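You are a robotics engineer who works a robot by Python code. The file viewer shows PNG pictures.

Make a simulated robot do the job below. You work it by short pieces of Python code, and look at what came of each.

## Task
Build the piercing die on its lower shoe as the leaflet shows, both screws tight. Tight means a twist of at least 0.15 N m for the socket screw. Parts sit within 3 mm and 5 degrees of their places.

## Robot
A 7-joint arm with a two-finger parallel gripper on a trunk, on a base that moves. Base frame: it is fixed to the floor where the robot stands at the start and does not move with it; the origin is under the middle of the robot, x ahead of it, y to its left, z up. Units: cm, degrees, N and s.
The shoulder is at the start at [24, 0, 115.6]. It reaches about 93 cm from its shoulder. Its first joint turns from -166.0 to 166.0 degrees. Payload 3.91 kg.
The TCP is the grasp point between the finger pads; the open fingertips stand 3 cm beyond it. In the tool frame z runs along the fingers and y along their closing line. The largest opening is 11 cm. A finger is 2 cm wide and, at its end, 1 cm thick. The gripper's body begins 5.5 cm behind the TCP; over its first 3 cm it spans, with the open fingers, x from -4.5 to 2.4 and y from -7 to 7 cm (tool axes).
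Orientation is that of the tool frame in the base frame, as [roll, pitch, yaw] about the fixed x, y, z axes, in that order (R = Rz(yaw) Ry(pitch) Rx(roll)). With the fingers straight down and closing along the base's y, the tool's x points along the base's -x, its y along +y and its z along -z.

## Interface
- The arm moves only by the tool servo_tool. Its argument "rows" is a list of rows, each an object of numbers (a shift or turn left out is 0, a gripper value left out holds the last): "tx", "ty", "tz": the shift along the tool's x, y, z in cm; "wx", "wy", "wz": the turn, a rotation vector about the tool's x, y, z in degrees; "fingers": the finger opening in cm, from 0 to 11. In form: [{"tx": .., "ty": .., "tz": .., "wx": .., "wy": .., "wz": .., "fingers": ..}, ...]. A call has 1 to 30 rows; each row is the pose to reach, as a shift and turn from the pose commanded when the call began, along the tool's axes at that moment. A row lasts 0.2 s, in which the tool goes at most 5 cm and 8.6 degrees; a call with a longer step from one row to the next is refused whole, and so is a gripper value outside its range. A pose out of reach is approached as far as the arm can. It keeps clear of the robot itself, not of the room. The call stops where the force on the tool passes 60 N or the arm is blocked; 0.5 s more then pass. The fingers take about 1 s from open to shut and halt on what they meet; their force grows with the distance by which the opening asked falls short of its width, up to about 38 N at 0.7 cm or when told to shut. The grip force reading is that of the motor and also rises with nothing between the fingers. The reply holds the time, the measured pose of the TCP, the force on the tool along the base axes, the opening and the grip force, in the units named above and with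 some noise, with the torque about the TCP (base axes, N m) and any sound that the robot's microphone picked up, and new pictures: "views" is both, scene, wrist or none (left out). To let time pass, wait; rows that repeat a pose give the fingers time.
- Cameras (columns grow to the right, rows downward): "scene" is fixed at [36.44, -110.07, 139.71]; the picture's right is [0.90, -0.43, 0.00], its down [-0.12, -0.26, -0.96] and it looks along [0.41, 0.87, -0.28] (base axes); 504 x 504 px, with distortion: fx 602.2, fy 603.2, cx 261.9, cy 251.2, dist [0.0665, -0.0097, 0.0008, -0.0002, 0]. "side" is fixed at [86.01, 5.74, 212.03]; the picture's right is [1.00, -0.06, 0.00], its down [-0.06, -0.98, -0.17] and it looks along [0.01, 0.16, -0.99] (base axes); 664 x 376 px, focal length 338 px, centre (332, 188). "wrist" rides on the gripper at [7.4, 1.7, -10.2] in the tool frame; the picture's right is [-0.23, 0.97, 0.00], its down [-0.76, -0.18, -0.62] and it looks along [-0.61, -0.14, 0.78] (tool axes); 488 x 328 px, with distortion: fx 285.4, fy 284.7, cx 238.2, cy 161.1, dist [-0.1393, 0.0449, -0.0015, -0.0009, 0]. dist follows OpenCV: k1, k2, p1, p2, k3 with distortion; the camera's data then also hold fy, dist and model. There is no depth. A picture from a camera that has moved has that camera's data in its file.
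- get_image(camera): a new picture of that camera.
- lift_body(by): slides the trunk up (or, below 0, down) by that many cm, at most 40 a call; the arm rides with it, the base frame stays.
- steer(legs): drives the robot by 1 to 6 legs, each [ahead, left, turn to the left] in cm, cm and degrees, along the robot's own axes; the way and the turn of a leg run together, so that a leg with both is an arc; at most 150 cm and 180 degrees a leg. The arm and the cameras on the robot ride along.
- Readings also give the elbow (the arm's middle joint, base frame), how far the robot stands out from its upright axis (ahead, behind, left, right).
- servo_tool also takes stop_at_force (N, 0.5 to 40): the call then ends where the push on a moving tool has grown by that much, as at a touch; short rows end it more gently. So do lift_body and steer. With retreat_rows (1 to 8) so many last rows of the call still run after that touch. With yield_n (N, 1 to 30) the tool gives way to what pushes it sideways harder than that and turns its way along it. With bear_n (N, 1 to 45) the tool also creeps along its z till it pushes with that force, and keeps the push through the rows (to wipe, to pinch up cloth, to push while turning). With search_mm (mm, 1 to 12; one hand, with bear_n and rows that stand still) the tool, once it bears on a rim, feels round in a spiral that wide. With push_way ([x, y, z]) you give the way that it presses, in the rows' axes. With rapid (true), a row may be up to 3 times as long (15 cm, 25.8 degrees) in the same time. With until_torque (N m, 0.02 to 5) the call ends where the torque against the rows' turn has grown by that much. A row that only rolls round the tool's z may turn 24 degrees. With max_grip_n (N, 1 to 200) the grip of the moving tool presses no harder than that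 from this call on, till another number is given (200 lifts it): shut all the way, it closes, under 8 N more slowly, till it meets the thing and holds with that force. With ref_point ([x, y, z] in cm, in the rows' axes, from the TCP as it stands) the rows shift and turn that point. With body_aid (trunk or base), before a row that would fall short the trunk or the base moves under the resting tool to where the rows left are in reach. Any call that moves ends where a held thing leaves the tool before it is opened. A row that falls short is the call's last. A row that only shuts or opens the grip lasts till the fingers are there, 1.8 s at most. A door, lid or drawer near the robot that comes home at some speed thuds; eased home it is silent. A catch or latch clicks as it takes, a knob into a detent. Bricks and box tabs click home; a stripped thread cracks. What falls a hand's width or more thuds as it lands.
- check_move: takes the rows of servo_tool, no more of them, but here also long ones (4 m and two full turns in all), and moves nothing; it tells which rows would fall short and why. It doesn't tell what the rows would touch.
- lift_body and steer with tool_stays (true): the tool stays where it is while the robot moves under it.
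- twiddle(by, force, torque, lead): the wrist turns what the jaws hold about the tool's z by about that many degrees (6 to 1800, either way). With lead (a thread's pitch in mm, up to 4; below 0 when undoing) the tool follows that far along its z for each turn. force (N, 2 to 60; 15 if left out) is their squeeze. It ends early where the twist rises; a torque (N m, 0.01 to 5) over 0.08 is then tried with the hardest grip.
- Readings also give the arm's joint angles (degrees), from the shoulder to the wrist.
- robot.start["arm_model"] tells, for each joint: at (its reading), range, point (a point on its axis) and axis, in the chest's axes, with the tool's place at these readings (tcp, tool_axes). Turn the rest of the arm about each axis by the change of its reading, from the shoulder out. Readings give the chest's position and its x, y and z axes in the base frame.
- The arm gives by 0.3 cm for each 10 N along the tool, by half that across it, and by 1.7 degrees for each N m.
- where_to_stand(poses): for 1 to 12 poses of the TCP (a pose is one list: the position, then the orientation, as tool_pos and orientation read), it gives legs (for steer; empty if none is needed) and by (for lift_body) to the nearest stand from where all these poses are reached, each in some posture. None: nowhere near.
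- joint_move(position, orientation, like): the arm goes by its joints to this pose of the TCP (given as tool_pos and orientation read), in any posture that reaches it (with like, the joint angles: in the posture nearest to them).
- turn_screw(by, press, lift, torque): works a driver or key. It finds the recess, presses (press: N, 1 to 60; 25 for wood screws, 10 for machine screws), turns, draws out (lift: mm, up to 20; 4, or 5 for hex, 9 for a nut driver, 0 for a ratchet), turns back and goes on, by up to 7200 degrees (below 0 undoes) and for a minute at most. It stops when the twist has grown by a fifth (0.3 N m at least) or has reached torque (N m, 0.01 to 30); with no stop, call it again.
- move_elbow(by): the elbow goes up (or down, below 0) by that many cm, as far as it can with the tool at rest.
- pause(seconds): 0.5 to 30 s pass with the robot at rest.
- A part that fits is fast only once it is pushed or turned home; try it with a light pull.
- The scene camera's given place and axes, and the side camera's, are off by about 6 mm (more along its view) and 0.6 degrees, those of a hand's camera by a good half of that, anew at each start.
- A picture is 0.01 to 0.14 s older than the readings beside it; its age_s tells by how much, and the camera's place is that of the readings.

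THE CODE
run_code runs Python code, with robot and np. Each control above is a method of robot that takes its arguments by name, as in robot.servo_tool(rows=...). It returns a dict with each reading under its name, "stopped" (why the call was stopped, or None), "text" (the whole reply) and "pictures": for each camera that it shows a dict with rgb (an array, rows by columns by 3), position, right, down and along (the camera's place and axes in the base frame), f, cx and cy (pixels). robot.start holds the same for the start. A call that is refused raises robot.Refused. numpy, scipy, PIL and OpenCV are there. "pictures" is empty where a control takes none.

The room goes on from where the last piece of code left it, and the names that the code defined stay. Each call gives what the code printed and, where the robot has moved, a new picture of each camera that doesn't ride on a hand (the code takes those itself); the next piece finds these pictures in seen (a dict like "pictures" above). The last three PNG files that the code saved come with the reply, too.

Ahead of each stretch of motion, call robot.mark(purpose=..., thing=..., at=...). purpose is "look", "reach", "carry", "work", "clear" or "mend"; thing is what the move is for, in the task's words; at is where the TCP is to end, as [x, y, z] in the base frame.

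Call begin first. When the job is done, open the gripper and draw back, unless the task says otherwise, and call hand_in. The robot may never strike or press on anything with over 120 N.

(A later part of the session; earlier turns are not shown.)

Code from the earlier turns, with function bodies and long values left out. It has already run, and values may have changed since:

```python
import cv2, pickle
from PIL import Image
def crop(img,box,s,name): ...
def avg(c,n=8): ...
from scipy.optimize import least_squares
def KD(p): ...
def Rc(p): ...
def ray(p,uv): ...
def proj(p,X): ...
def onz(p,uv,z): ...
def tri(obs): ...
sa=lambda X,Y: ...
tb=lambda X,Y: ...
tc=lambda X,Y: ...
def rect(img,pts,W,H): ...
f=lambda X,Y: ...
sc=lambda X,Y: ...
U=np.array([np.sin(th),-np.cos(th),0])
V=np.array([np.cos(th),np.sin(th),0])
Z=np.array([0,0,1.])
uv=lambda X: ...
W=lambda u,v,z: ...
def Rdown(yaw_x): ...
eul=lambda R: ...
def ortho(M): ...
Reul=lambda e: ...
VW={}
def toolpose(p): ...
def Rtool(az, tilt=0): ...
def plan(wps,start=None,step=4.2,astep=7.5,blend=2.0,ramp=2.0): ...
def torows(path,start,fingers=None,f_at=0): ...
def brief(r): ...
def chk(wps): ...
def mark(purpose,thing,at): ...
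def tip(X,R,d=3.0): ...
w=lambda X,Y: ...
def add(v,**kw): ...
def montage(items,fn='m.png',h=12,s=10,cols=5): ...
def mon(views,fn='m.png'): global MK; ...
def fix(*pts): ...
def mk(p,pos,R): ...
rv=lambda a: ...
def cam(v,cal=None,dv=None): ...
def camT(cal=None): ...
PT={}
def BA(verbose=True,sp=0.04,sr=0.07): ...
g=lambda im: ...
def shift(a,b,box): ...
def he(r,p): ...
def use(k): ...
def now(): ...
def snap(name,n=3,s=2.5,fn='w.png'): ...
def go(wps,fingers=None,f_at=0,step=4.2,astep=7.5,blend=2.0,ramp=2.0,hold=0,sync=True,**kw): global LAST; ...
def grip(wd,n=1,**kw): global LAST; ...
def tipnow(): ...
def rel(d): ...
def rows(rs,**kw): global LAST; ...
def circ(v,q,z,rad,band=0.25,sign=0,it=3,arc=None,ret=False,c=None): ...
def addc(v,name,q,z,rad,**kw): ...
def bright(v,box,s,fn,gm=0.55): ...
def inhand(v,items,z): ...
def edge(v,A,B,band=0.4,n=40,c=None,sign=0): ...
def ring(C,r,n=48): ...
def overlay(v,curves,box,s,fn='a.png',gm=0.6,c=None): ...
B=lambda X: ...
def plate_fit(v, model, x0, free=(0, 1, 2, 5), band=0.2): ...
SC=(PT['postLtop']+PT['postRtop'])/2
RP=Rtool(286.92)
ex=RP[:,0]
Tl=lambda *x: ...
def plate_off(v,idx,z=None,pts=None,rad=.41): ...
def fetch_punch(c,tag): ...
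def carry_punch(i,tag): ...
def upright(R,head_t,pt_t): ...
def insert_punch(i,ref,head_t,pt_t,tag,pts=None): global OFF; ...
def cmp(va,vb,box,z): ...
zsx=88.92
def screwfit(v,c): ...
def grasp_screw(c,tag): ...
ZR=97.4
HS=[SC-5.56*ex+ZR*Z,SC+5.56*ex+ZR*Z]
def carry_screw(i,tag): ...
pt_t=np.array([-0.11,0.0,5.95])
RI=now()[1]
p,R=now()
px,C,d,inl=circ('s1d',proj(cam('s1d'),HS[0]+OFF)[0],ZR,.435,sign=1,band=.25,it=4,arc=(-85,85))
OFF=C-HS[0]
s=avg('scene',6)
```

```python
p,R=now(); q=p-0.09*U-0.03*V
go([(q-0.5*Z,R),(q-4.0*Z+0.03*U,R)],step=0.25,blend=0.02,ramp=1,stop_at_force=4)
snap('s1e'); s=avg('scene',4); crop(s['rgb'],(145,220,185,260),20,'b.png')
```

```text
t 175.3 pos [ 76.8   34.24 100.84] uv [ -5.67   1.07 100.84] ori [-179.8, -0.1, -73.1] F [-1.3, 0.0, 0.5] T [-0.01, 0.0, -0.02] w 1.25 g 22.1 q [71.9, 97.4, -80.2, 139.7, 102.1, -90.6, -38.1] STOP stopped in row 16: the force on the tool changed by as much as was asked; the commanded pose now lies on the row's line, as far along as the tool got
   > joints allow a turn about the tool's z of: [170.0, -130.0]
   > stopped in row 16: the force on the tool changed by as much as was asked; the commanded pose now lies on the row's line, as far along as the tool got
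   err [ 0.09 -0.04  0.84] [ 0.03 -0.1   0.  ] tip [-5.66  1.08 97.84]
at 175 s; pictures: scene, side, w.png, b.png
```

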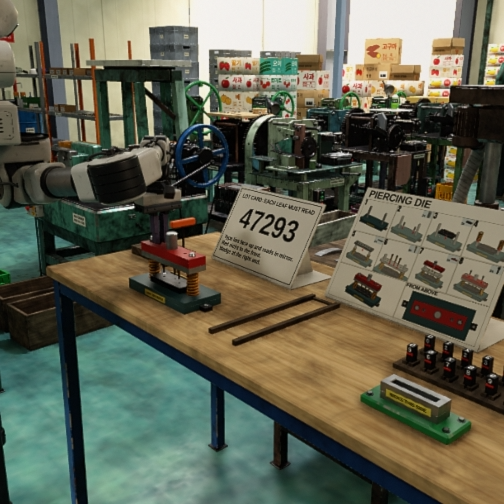

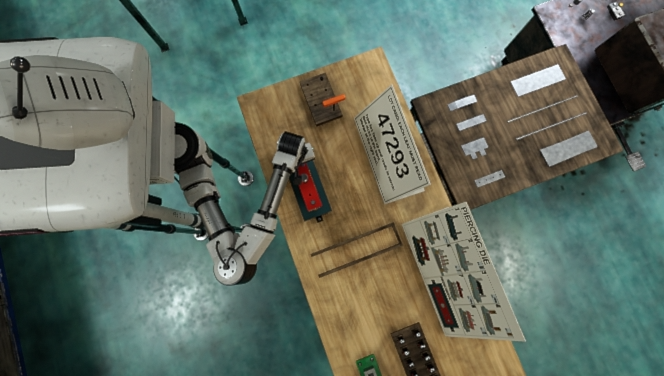

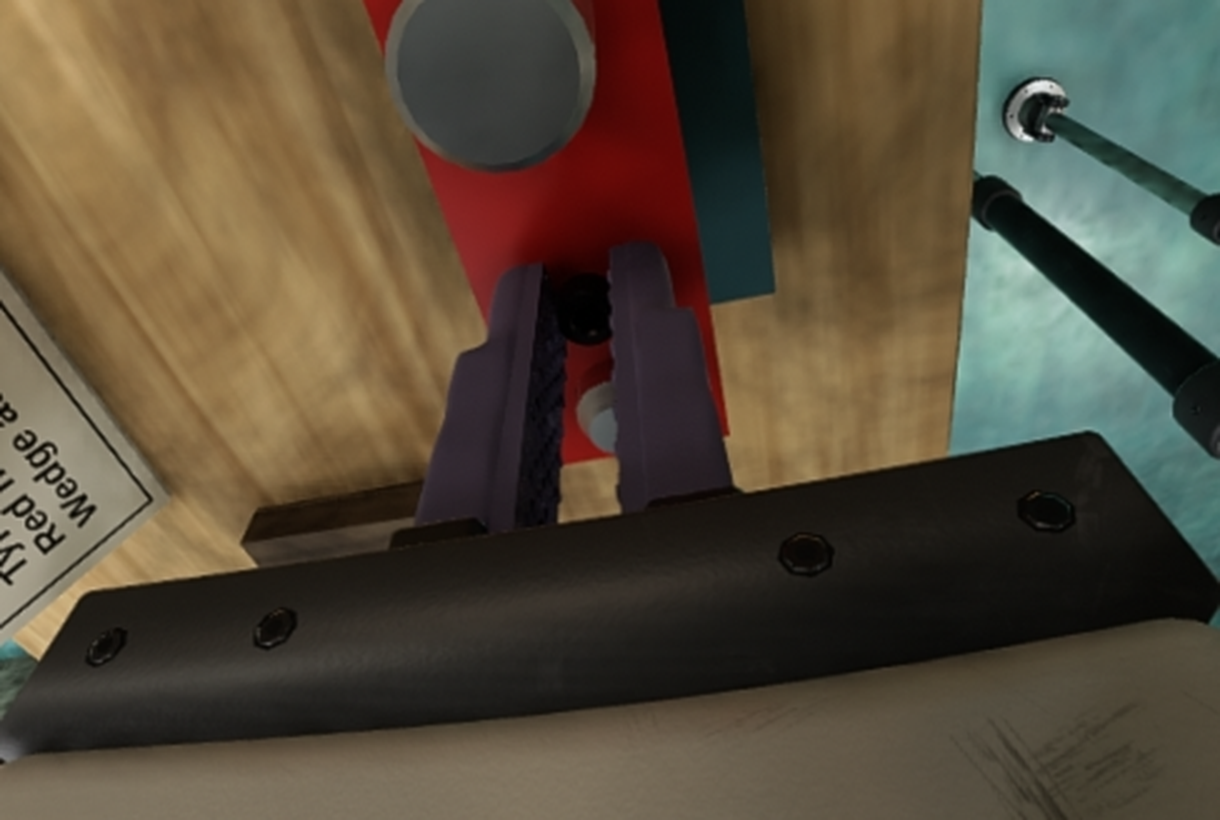

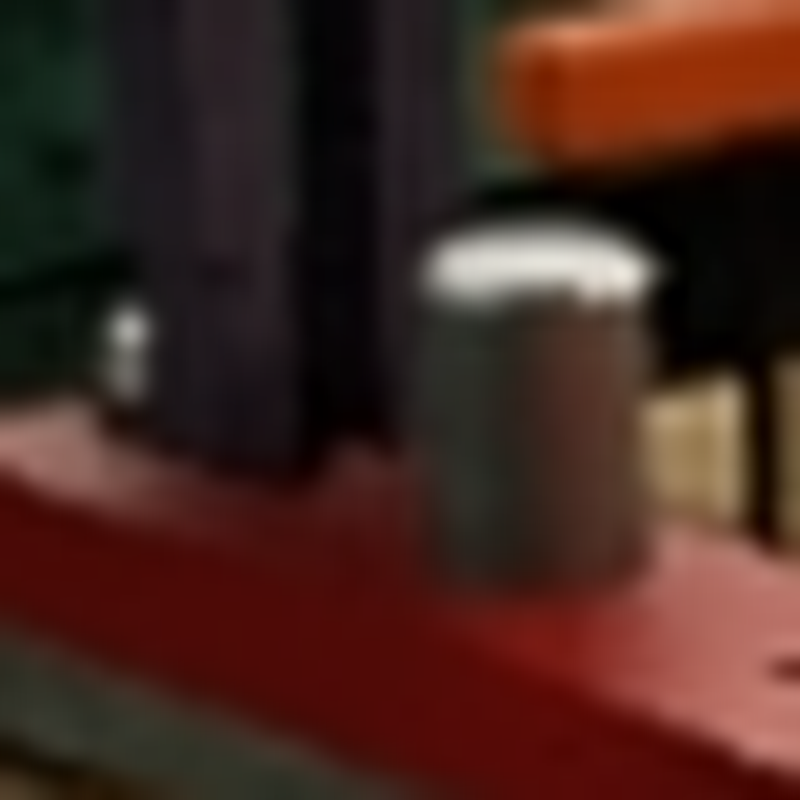

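```python
mark('clear','socket screw',now()[0]+4*Z)
grip(3.0); t=tipnow(); sc2=W(-37.62,21.3,zsx)
mark('reach','socket screw',sc2+2.3*Z)
go([tip(t+3*Z,RP),tip(W(-14,5.5,102),RP),tip(W(-31,12,98.5),RP),tip(sc2+5*Z-1.5*V+.5*U,RP),tip(sc2+2*Z,RP)],blend=2.5)
snap('s2a',fn='a.png'); s=avg('scene',6); VW['sc_s1']=s; crop(s['rgb'],(145,220,205,270),16,'b.png')
C,d=screwfit('s2a',sc2); assert 1.22<d<1.4 and np.linalg.norm(C-sc2)<.4
grasp_screw(C,'s2')
```

```text
t 176.1 pos [ 76.8   34.27 100.8 ] uv [ -5.69   1.08 100.8 ] ori [-179.9, -0.1, -73.1] F [0.6, 0.6, 0.1] T [0.01, 0.06, -0.01] w 3.06 g 0.1 q [71.6, 97.5, -80.3, 139.6, 102.1, -90.6, -38.0]  
   > mean force: [-0.14, -1.37, 0.23]
   > joints allow a turn about the tool's z of: [170.0, -130.0]
t 179.3 pos [86.58 70.68 93.97] uv [-37.55  21.25  93.97] ori [-179.9, -0.1, -73.1] F [-0.1, 0.3, 0.1] T [-0.01, -0.01, -0.01] w 3.06 g 0.0 q [4.9, 97.4, -97.6, 93.6, 96.9, -82.1, -18.9]  
   > joints allow a turn about the tool's z of: [200.0, -150.0]
   err [-0.03 -0.08  0.05] [-0.07 -0.12 -0.02] tip [-37.54  21.25  90.97]
[-37.64  21.03  88.84] 1.2896261469588537 0.9583333333333334
t 180.5 pos [86.39 70.75 91.23] uv [-37.67  21.09  91.23] ori [-179.9, -0.1, -73.2] F [-0.2, 0.0, -0.6] T [0.0, 0.03, -0.03] w 3.06 g 0.1 q [4.6, 94.9, -99.3, 94.0, 94.3, -80.5, -18.0]  
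   > joints allow a turn about the tool's z of: [190.0, -150.0]
   err [0.05 0.05 0.06] [-0.07 -0.12 -0.12] tip [-37.67  21.09  88.23]
[-37.7   21.21  88.84] 1.318492073801496 0.9791666666666666
[-0.03 -0.12  2.31]
t 182.1 pos [86.51 70.77 91.21] uv [-37.66  21.21  91.21] ori [-179.8, -0.1, -73.1] F [-0.4, 0.5, 1.8] T [0.0, 0.01, 0.01] w 1.24 g 22.9 q [4.6, 95.6, -100.0, 93.9, 94.9, -79.9, -18.3]  
   > joints allow a turn about the tool's z of: [190.0, -150.0]
   tip [-37.65  21.22  88.21]
at 182 s; pictures: scene, side, a.png, b.png, w.png
```

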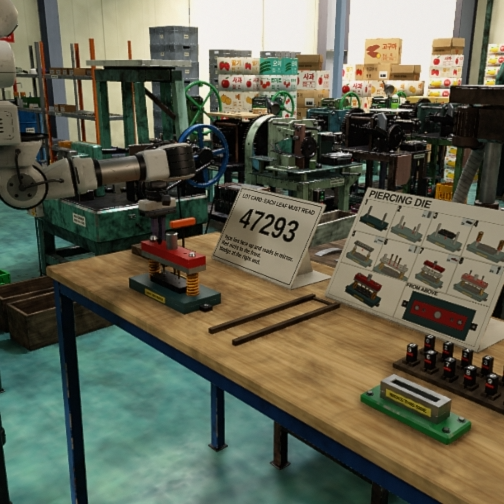

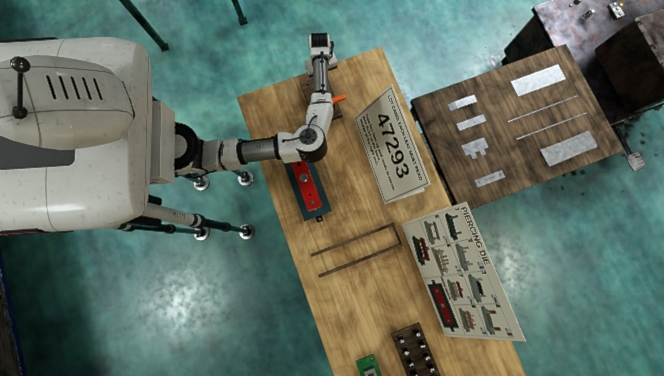

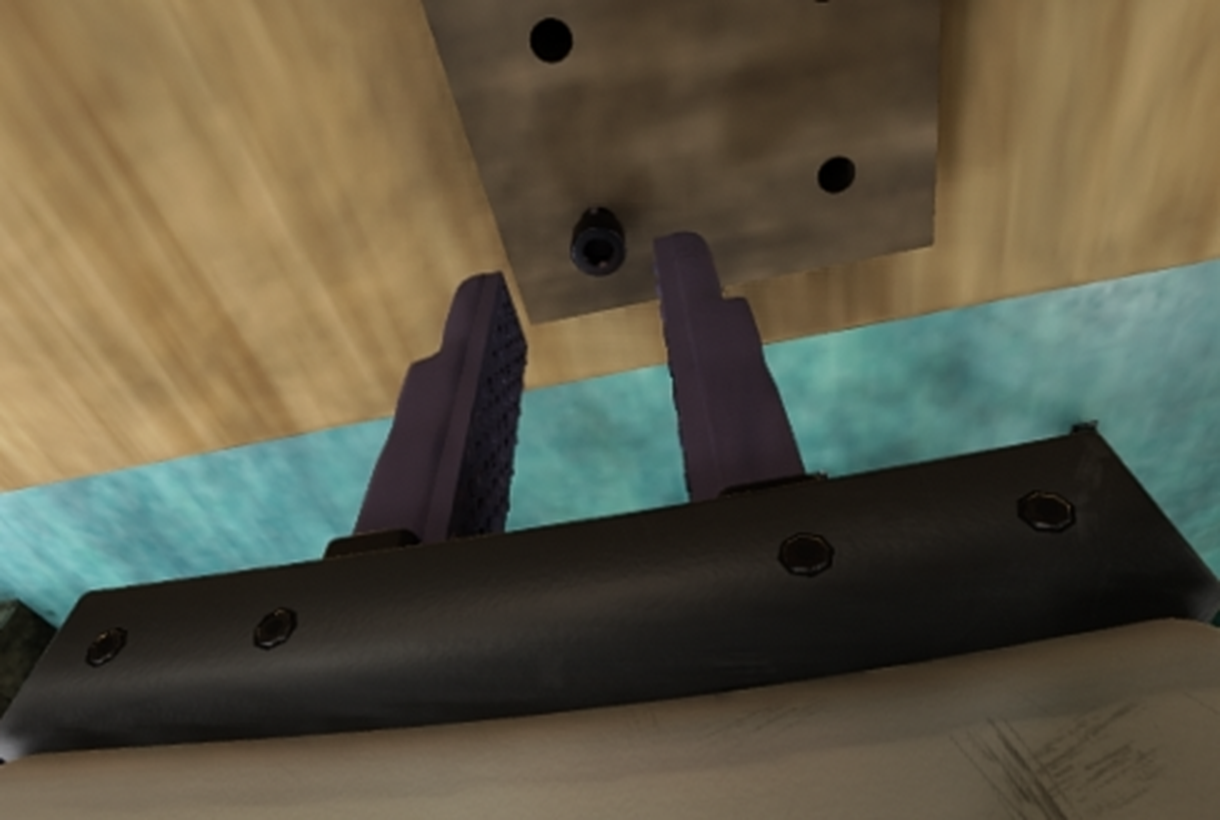

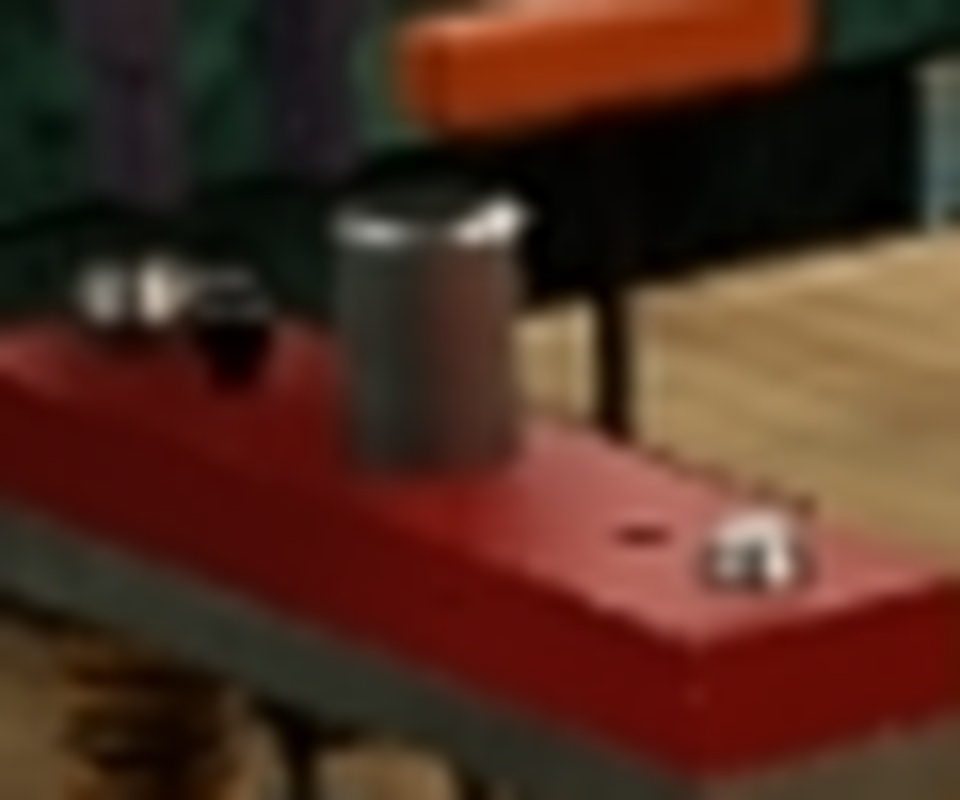

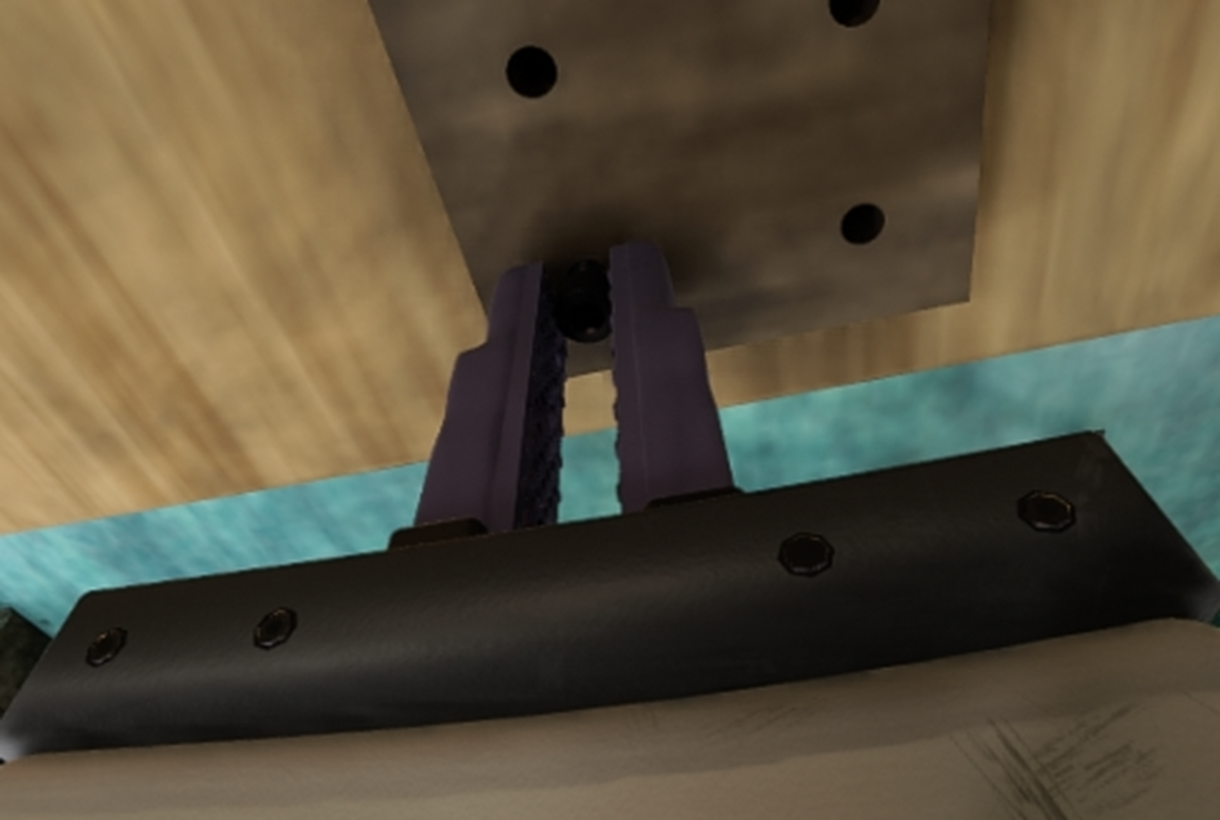

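```python
mark('carry','socket screw',HS[1]+3.5*Z)
p,RG=now(); pt_t=np.array([-0.03,0.0,5.67]); OFF=-0.06*U
go([(p+6*Z,RG),(W(-31.5,13,103),RP),(W(-8,7,107.5),RP),(W(4,5,107.5),RP),(HS[1]+OFF+8.6*Z,RP),(HS[1]+OFF+6.5*Z,RP)],blend=2,step=4)
snap('s2d'); p,R=now()
px,C,d,inl=circ('s2d',proj(cam('s2d'),HS[1]+OFF)[0],ZR,.435,sign=1,band=.3,it=5,arc=(-80,80)); print(uv(C),d,inl); OFF=C-HS[1]
print('tip-hole',uv(p+R@pt_t)-uv(C))
overlay('s2d',[ring(C,.435,20),ring(p+R@pt_t,.38,12)],(215,60,260,120),14,gm=.8)
s=avg('scene',6); overlay(s,[[HS[1]],[p+R@pt_t-OFF]],(165,225,205,265),20,'b.png',gm=.8)
```

```text
t 186.1 pos [ 79.88  23.72 103.6 ] uv [  5.29   0.89 103.6 ] ori [179.7, 0.3, -73.2] F [-1.1, 0.4, -0.9] T [0.0, -0.02, -0.01] w 1.23 g 22.1 q [83.4, 94.5, -76.2, 129.7, 102.7, -97.7, -58.8]  
   > joints allow a turn about the tool's z of: [160.0, -110.0]
   err [-0.08  0.08 -0.3 ] [ 0.2   0.37 -0.12] tip [  5.28   0.87 100.6 ]
[ 5.39  0.91 97.4 ] 0.852218406470823 1.0
tip-hole [-0.15 -0.05  0.53]
at 186 s; pictures: scene, side, w.png, a.png, b.png
```

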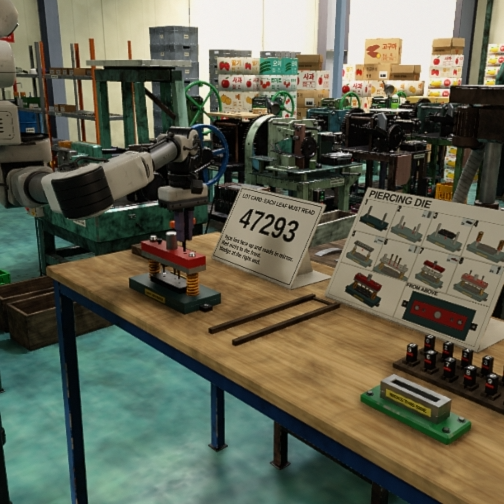

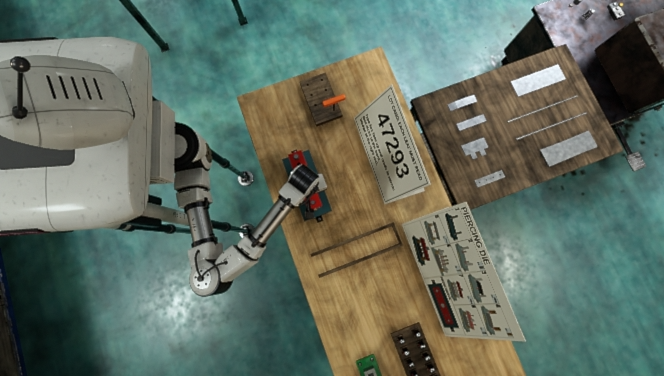

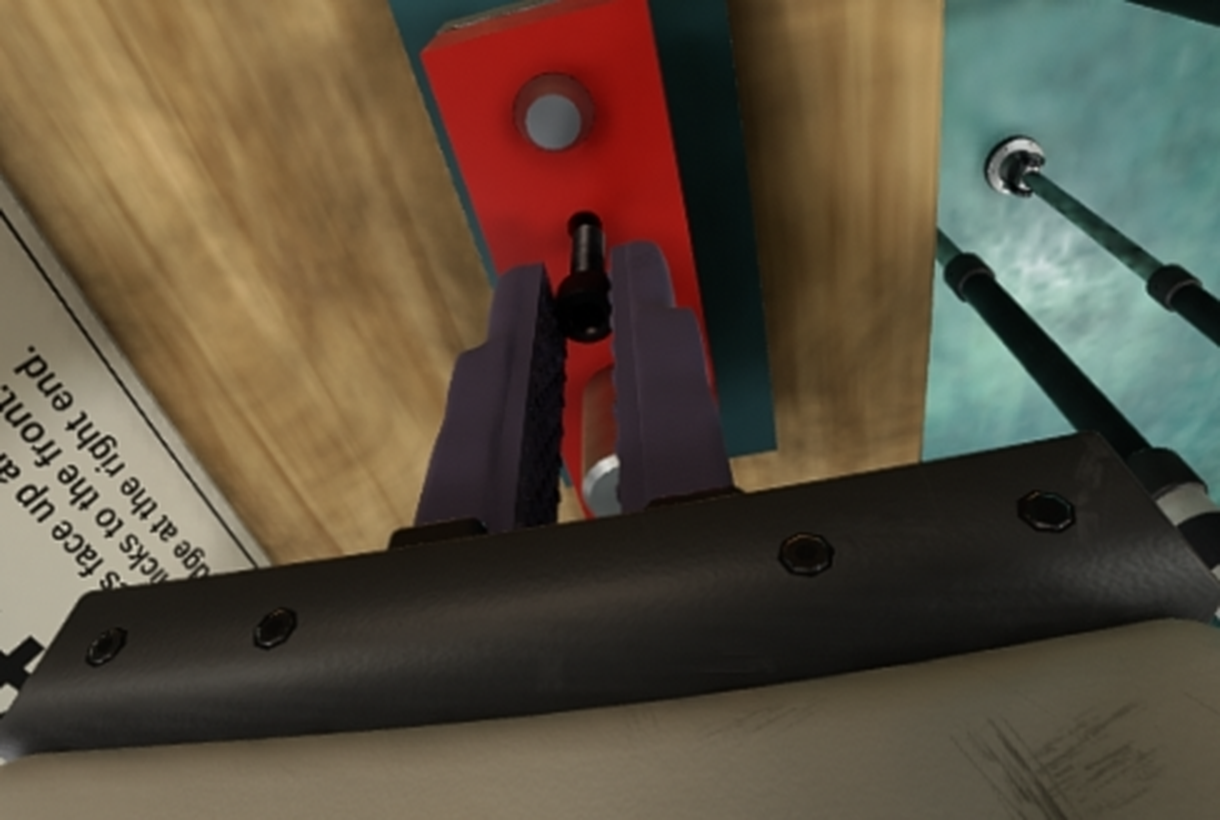

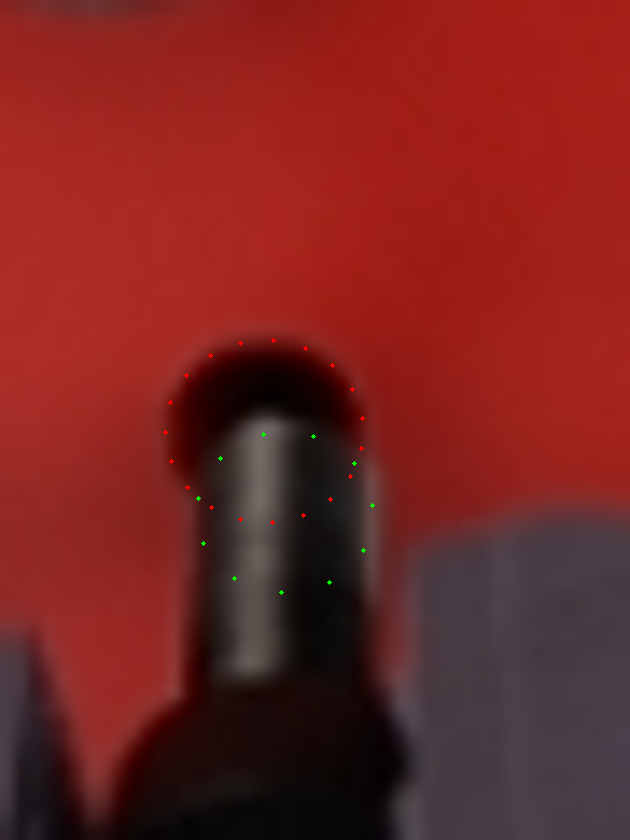

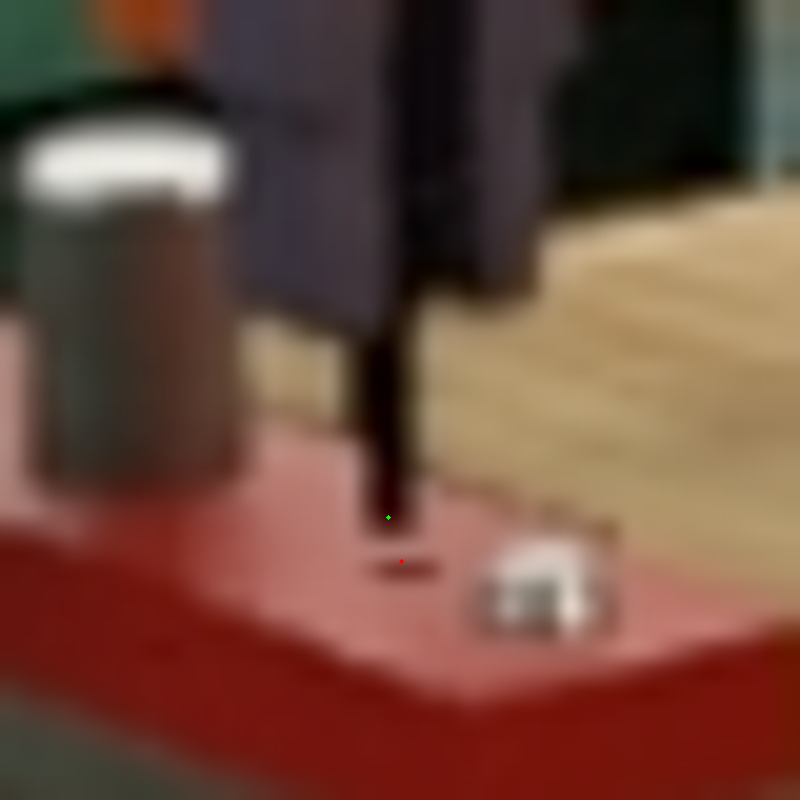

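```python
p,R=now(); q=p+0.11*U+0.07*V
go([(q-0.15*Z,R),(q-3.6*Z,R)],step=0.25,blend=0.02,ramp=1,stop_at_force=4)
snap('s2e'); s=avg('scene',4); crop(s['rgb'],(165,225,205,265),20,'b.png')
```

```text
t 189.6 pos [ 80.11  23.57 100.72] uv [  5.51   1.06 100.72] ori [179.6, 0.4, -73.2] F [-0.1, 0.4, 0.3] T [-0.02, 0.05, 0.01] w 1.23 g 22.3 q [83.6, 92.1, -80.1, 130.5, 98.4, -96.2, -59.0] STOP stopped in row 15: the force on the tool changed by as much as was asked; the commanded pose now lies on the row's line, as far along as the tool got
   > joints allow a turn about the tool's z of: [230.0, -110.0]
   > stopped in row 15: the force on the tool changed by as much as was asked; the commanded pose now lies on the row's line, as far along as the tool got
   err [ 0.13 -0.07  0.72] [0.07 0.12 0.  ] tip [ 5.49  1.04 97.72]
at 190 s; pictures: scene, side, w.png, b.png
```

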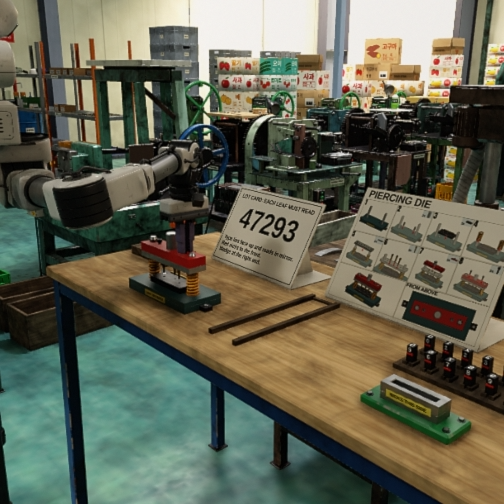

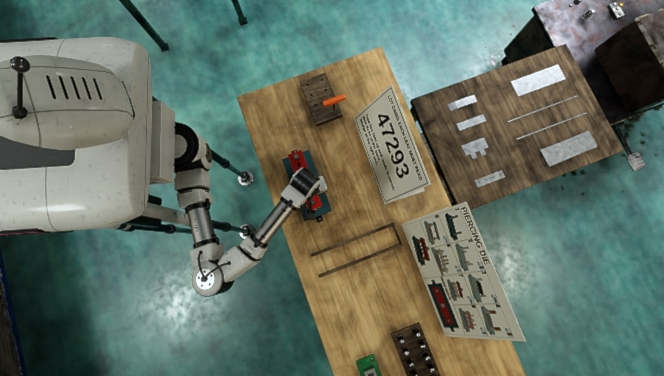

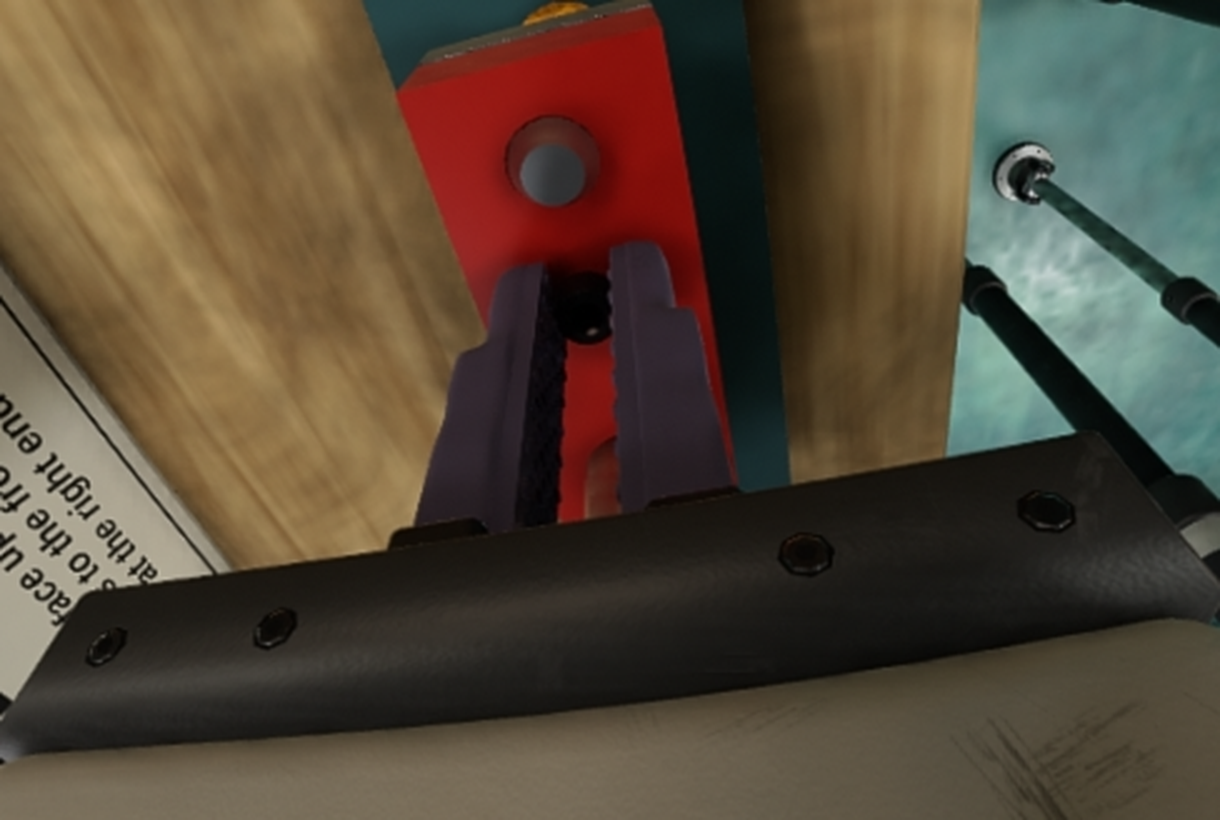

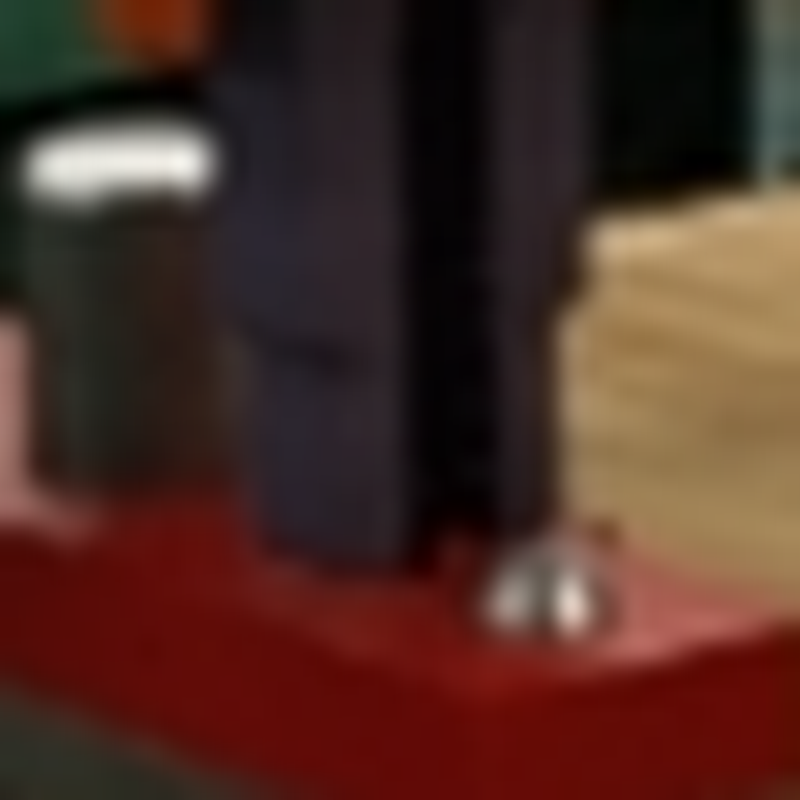

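```python
RK=Rtool(197); K=PT['keytop'].copy(); print(uv(K),uv(PT['keybase']))
mark('clear','socket screw',now()[0]+5*Z)
grip(3.0); t=tipnow()
mark('reach','hex key',K-2.8*Z)
go([tip(t+3*Z,RP),tip(t+6*Z+3.5*V-1*U,Rtool(280)),tip(K+6*Z+2*U-2*V,Rtool(203)),tip(K+1.8*Z,RK)],blend=2.5,fingers=4.6,f_at=2)
snap('k1'); s=avg('scene',6); VW['sc_s2']=s; crop(s['rgb'],(145,205,205,270),16,'b.png')
```

```text
[-23.85  21.07  97.05] [-24.02  21.05  87.59]
t 190.3 pos [ 80.06  23.49 100.64] uv [  5.57   0.99 100.64] ori [179.6, 0.4, -73.2] F [0.3, -0.5, 0.2] T [0.0, 0.0, 0.02] w 3.03 g 0.1 q [83.5, 92.1, -80.1, 130.4, 98.4, -96.3, -59.1]  
   > mean force: [-0.69, -0.05, -0.05]
   > joints allow a turn about the tool's z of: [230.0, -110.0]
t 193.9 pos [ 90.51  57.62 101.73] uv [-23.91  21.12 101.73] ori [-179.8, 0.0, -162.9] F [-0.2, 0.5, -0.3] T [-0.01, 0.0, 0.01] w 4.65 g 0.0 q [24.8, 105.8, -92.0, 102.5, 104.9, -84.9, 59.7]  
   > joints allow a turn about the tool's z of: [120.0, -230.0]
   err [ 0.03  0.07 -0.12] [-0.19 -0.06  0.1 ] tip [-23.9   21.12  98.73]
at 194 s; pictures: scene, side, w.png, b.png
```

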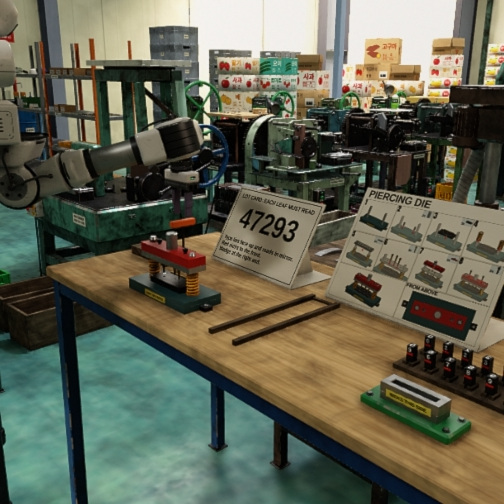

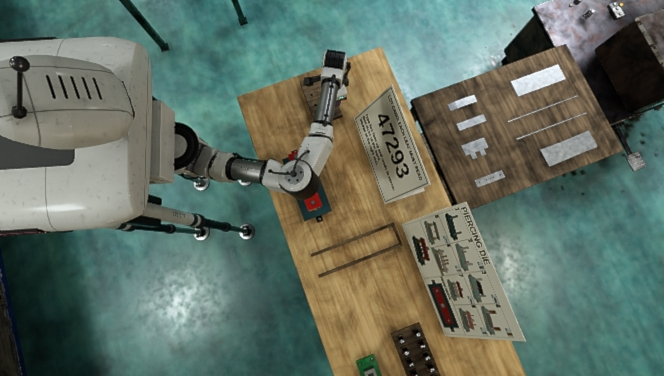

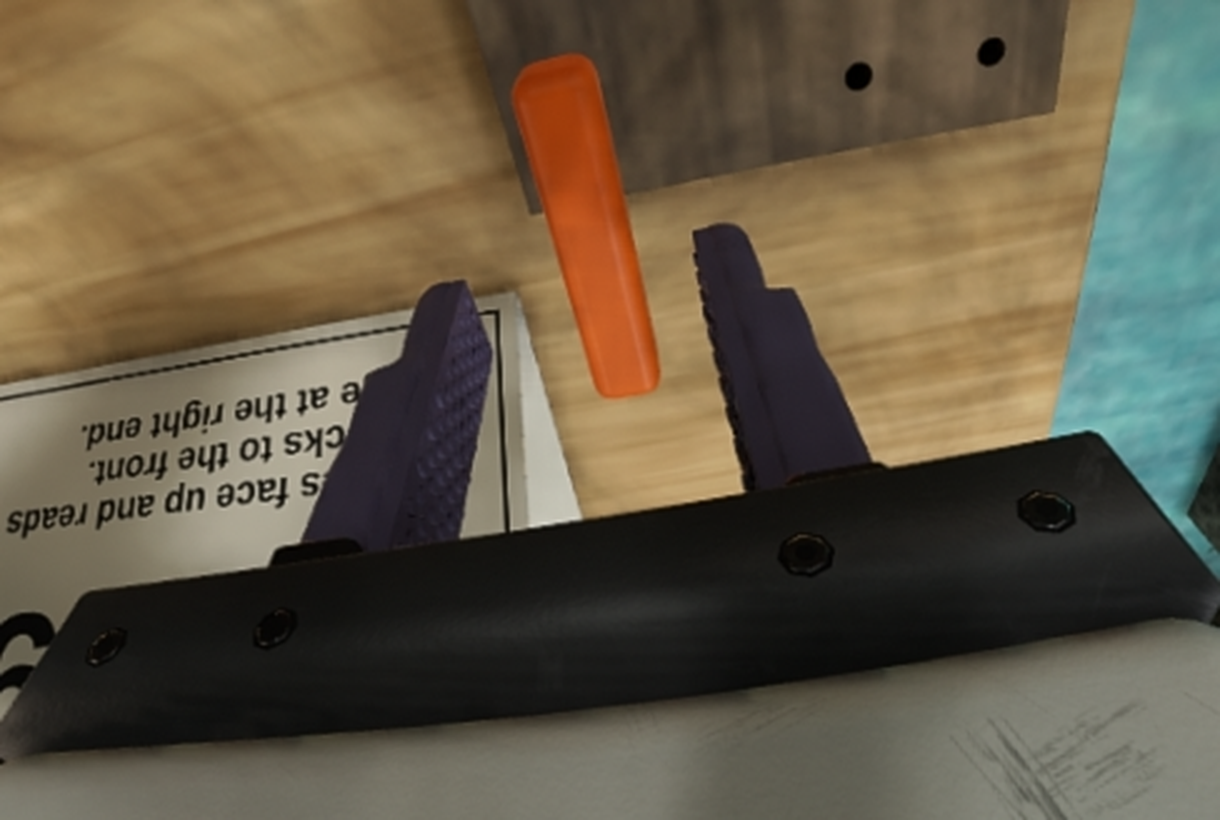

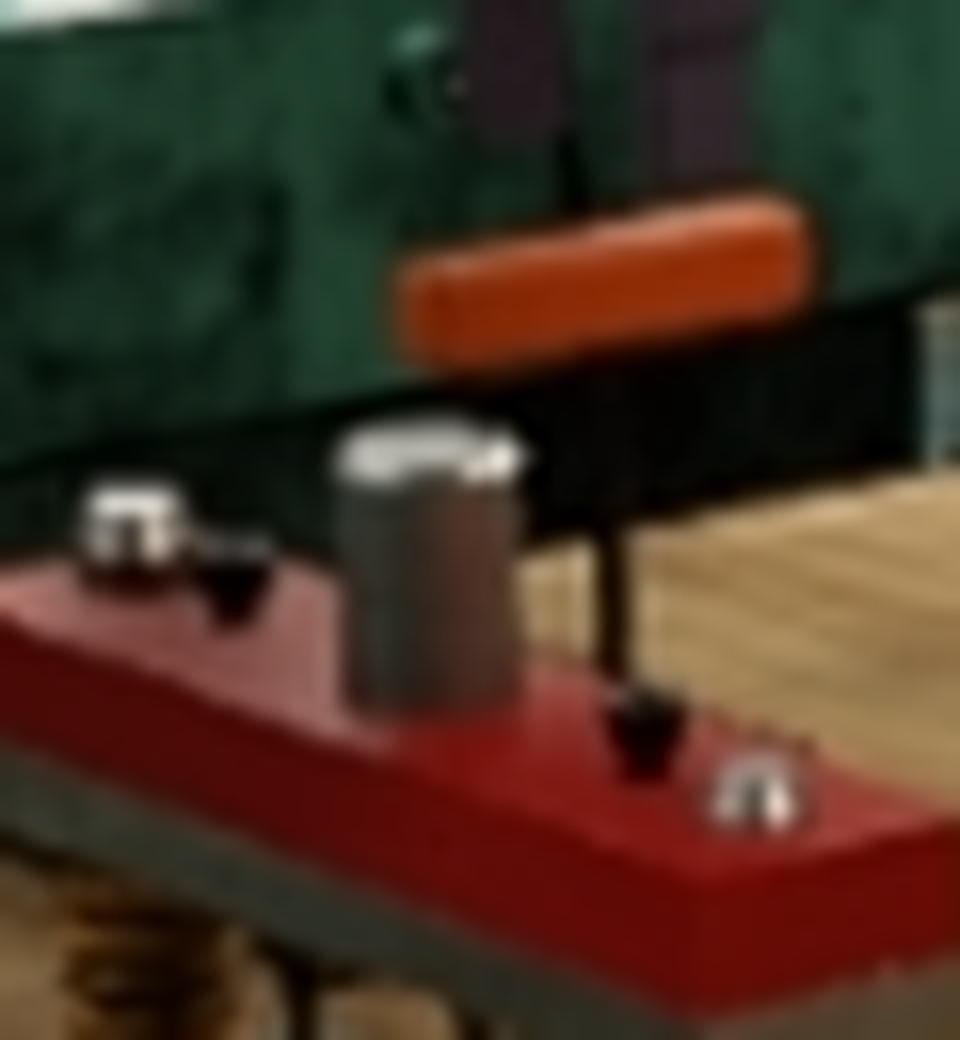

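```python
def contour(v,box=None):
    im=VW[v]['rgb'].astype(float); S=4
    im=cv2.resize(im,None,fx=S,fy=S,interpolation=cv2.INTER_CUBIC)
    m=((im[...,0]>1.85*im[...,1])&(im[...,0]>45)&(im[...,1]>im[...,2]*1.15)).astype(np.uint8)
    if box: mm=m*0; mm[box[1]*S:box[3]*S,box[0]*S:box[2]*S]=1; m*=mm
    cs,_=cv2.findContours(m,cv2.RETR_EXTERNAL,cv2.CHAIN_APPROX_NONE); c=max(cs,key=cv2.contourArea)
    hm=np.zeros_like(m); cv2.fillConvexPoly(hm,cv2.convexHull(c),1); c=cv2.findContours(hm,cv2.RETR_EXTERNAL,cv2.CHAIN_APPROX_NONE)[0][0][:,0]
    q=(c+.5)/S-.5; q=q[(q[:,0]>3)&(q[:,1]>2)]; return q[::max(1,len(q)//70)]
def sdf(P,h,r):
    d=np.abs(P)-(h-r); return np.linalg.norm(np.maximum(d,0),axis=-1)+np.minimum(d.max(-1),0)-r
def raysd(o,D,C,R,h,r):
    t=((C-o)@D.T)[:,None]+np.linspace(-5,5,301)[None]; P=(o+D[:,None]*t[...,None]-C)@R; return sdf(P,h,r).min(1)
vs=['k1','v31','v33']; CT={v:contour(v) for v in vs}; RY={v:(cam(v)['position'],np.array([ray(cam(v),q)[1] for q in CT[v]])) for v in vs}
def res(x):
    R=RK@rv(x[3:6]); out=[]
    for i,v in enumerate(vs):
        d=np.zeros(3) if i==0 else x[10+3*(i-1):13+3*(i-1)]
        out+=[raysd(RY[v][0],RY[v][1],x[:3]+d,R,x[6:9],x[9])/.03,d/.1]
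    return np.concatenate(out)
s_=least_squares(res,np.r_[K-Z,0,0,0,4.1,1,1,.45,np.zeros(6)],loss='soft_l1'); xk=s_.x
print(uv(xk[:3]),xk[3:],s_.cost)
for v,q in [('v31',(333,72)),('v33',(286,116)),('v32',(286,114))]: print(v,uv(onz(cam(v),w(*q),87.46)))
for v,q in [('k1',(858,76)),('k1',(991,51)),('s2a',(551,40)),('s2c',(531,71))]:
    a=circ(v,w(*q),87.46,.45,sign=1); print(v,uv(a[1]),a[2])
print(uv(onz(cam('v33'),w(414,452),zsx)))
bright('v33',(40,20,160,100),9,'a.png')
```

```text
[-24.09  20.97  96.53] [ 0.09  0.25 -0.07  4.14  0.87  1.    0.54  0.   -0.05  0.06 -0.24 -0.   -0.09] 28.878021043450975
v31 [-24.12  21.25  87.46]
v33 [-24.2   20.97  87.46]
v32 [-24.19  20.97  87.46]
k1 [-33.02  21.19  87.46] 0.9212912322083743
k1 [-37.51  21.22  87.46] 0.9241629979357266
s2a [-33.07  20.99  87.46] 0.9342188128385758
s2c [-33.17  21.19  87.46] 0.945566222385778
[-33.21  21.13  88.92]
at 194 s; pictures: a.png
```

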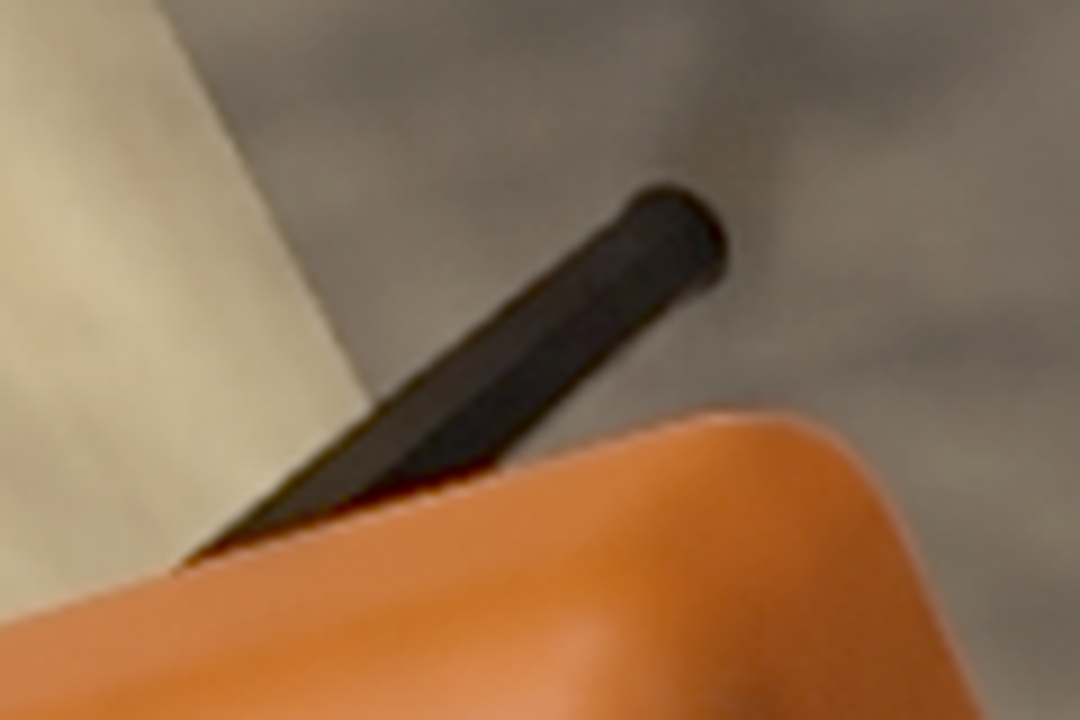

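```python
vs=['k1','v31','v33','S0']; CT['S0']=contour('S0',(165,212,200,232)); RY['S0']=(cam('S0')['position'],np.array([ray(cam('S0'),q)[1] for q in CT['S0']]))
pri={'v31':-0.09*U+0.1*V,'v33':-0.18*U-0.1*V,'S0':np.zeros(3)}
def res(x):
    R=RK@rv(x[3:6]); out=[]
    for i,v in enumerate(vs):
        d=np.zeros(3) if i==0 else x[10+3*(i-1):13+3*(i-1)]
        e=raysd(RY[v][0],RY[v][1],x[:3]+d,R,x[6:9],x[9])
        out+=[(e-e.mean())/.06 if v=='S0' else e/.05,(d-pri.get(v,0))/.04]
    return np.concatenate(out)
s_=least_squares(res,np.r_[K-Z,0,0,0,4.1,1,1,.45,np.zeros(9)],loss='soft_l1'); xk=s_.x
print(uv(xk[:3]),xk[3:],s_.cost)
o,d=ray(cam('S0'),(182.3,222.4)); t=((xk[:3]-o)[:2]@d[:2])/(d[:2]@d[:2]); print(uv(o+d*t))
for v in vs[:3]:
    im=cv2.resize(VW[v]['rgb'],None,fx=2,fy=2)
    for q in CT[v]: cv2.circle(im,tuple(((q+.5)*2).astype(int).tolist()),1,(0,255,0),-1)
    VW[v]['dbg']=im[:360,:560]
Image.fromarray(np.hstack([VW[v]['dbg'] for v in vs[:3]])).save('a.png')
```

```text
[-24.03  21.26  95.94] [ 1.54  0.95 -0.15  4.31  0.92  1.02  0.52  0.03  0.18  0.01 -0.21  0.25  0.03  0.03 -0.02 -0.03] 38.93683022824021
[-24.08  21.19  96.22]
at 194 s; pictures: a.png
```

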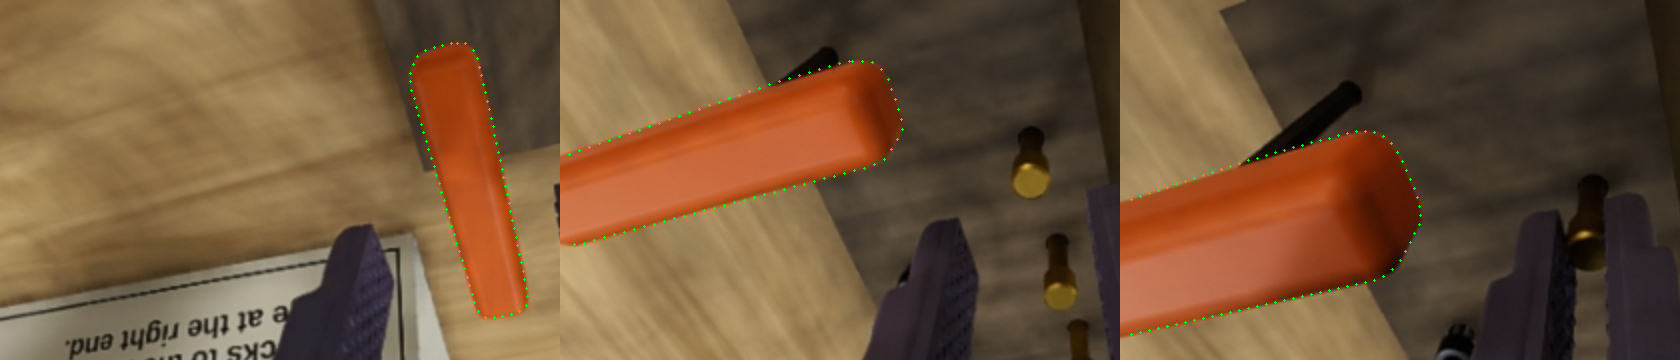

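```python
KC=W(-24.04,21.17,96.1)
go([(KC-1.8*Z,RK)],step=2.2,fingers=3.4)
snap('k2'); p,R=now(); print(R.T@(KC-p))
def boxfit(v,x0,free,h=np.array([4.25,.9,1.0]),r=.52):
    c=camT(); q=contour(v); q=q[(q[:,1]<150)]; D=np.array([ray(c,a)[1] for a in q]); x=np.array(x0,float)
    def res(y):
        x[free]=y; return np.r_[raysd(c['position'],D,x[:3],rv(x[3:]),h,r)/.03,(y-np.array(x0)[free])/.3]
    s=least_squares(res,x[free],loss='cauchy'); x[free]=s.x; print(x,s.cost,len(q)); return x
boxfit('k2',np.r_[R.T@(KC-p),0,0,0],[0,1,5]); boxfit('k2',np.r_[R.T@(KC-p),0,0,0],[0,1,2,5])
KH=W(-24.03,21.15,87.46)
overlay('k2',[ring(KH,.38,16),ring(W(-33.02,21.19,87.46),.46,16)],(180,0,420,130),5)
```

```text
t 195.5 pos [90.49 57.69 94.41] uv [-23.98  21.12  94.41] ori [179.9, 0.3, -162.8] F [-0.3, -0.1, 0.6] T [0.0, -0.02, 0.03] w 3.42 g 0.1 q [24.0, 100.8, -98.7, 103.9, 98.3, -78.8, 61.4]  
   > joints allow a turn about the tool's z of: [120.0, -230.0]
   err [-0.03 -0.07  0.11] [ 0.18 -0.26  0.2 ] tip [-23.99  21.13  91.41]
[-0.06  0.06 -1.69]
[-0.14  0.09 -1.69  0.    0.   -0.09] 14.093796556138832 40
[-0.01  0.13 -2.1   0.    0.    0.29] 4.572996157794594 40
at 196 s; pictures: scene, side, w.png, a.png
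```

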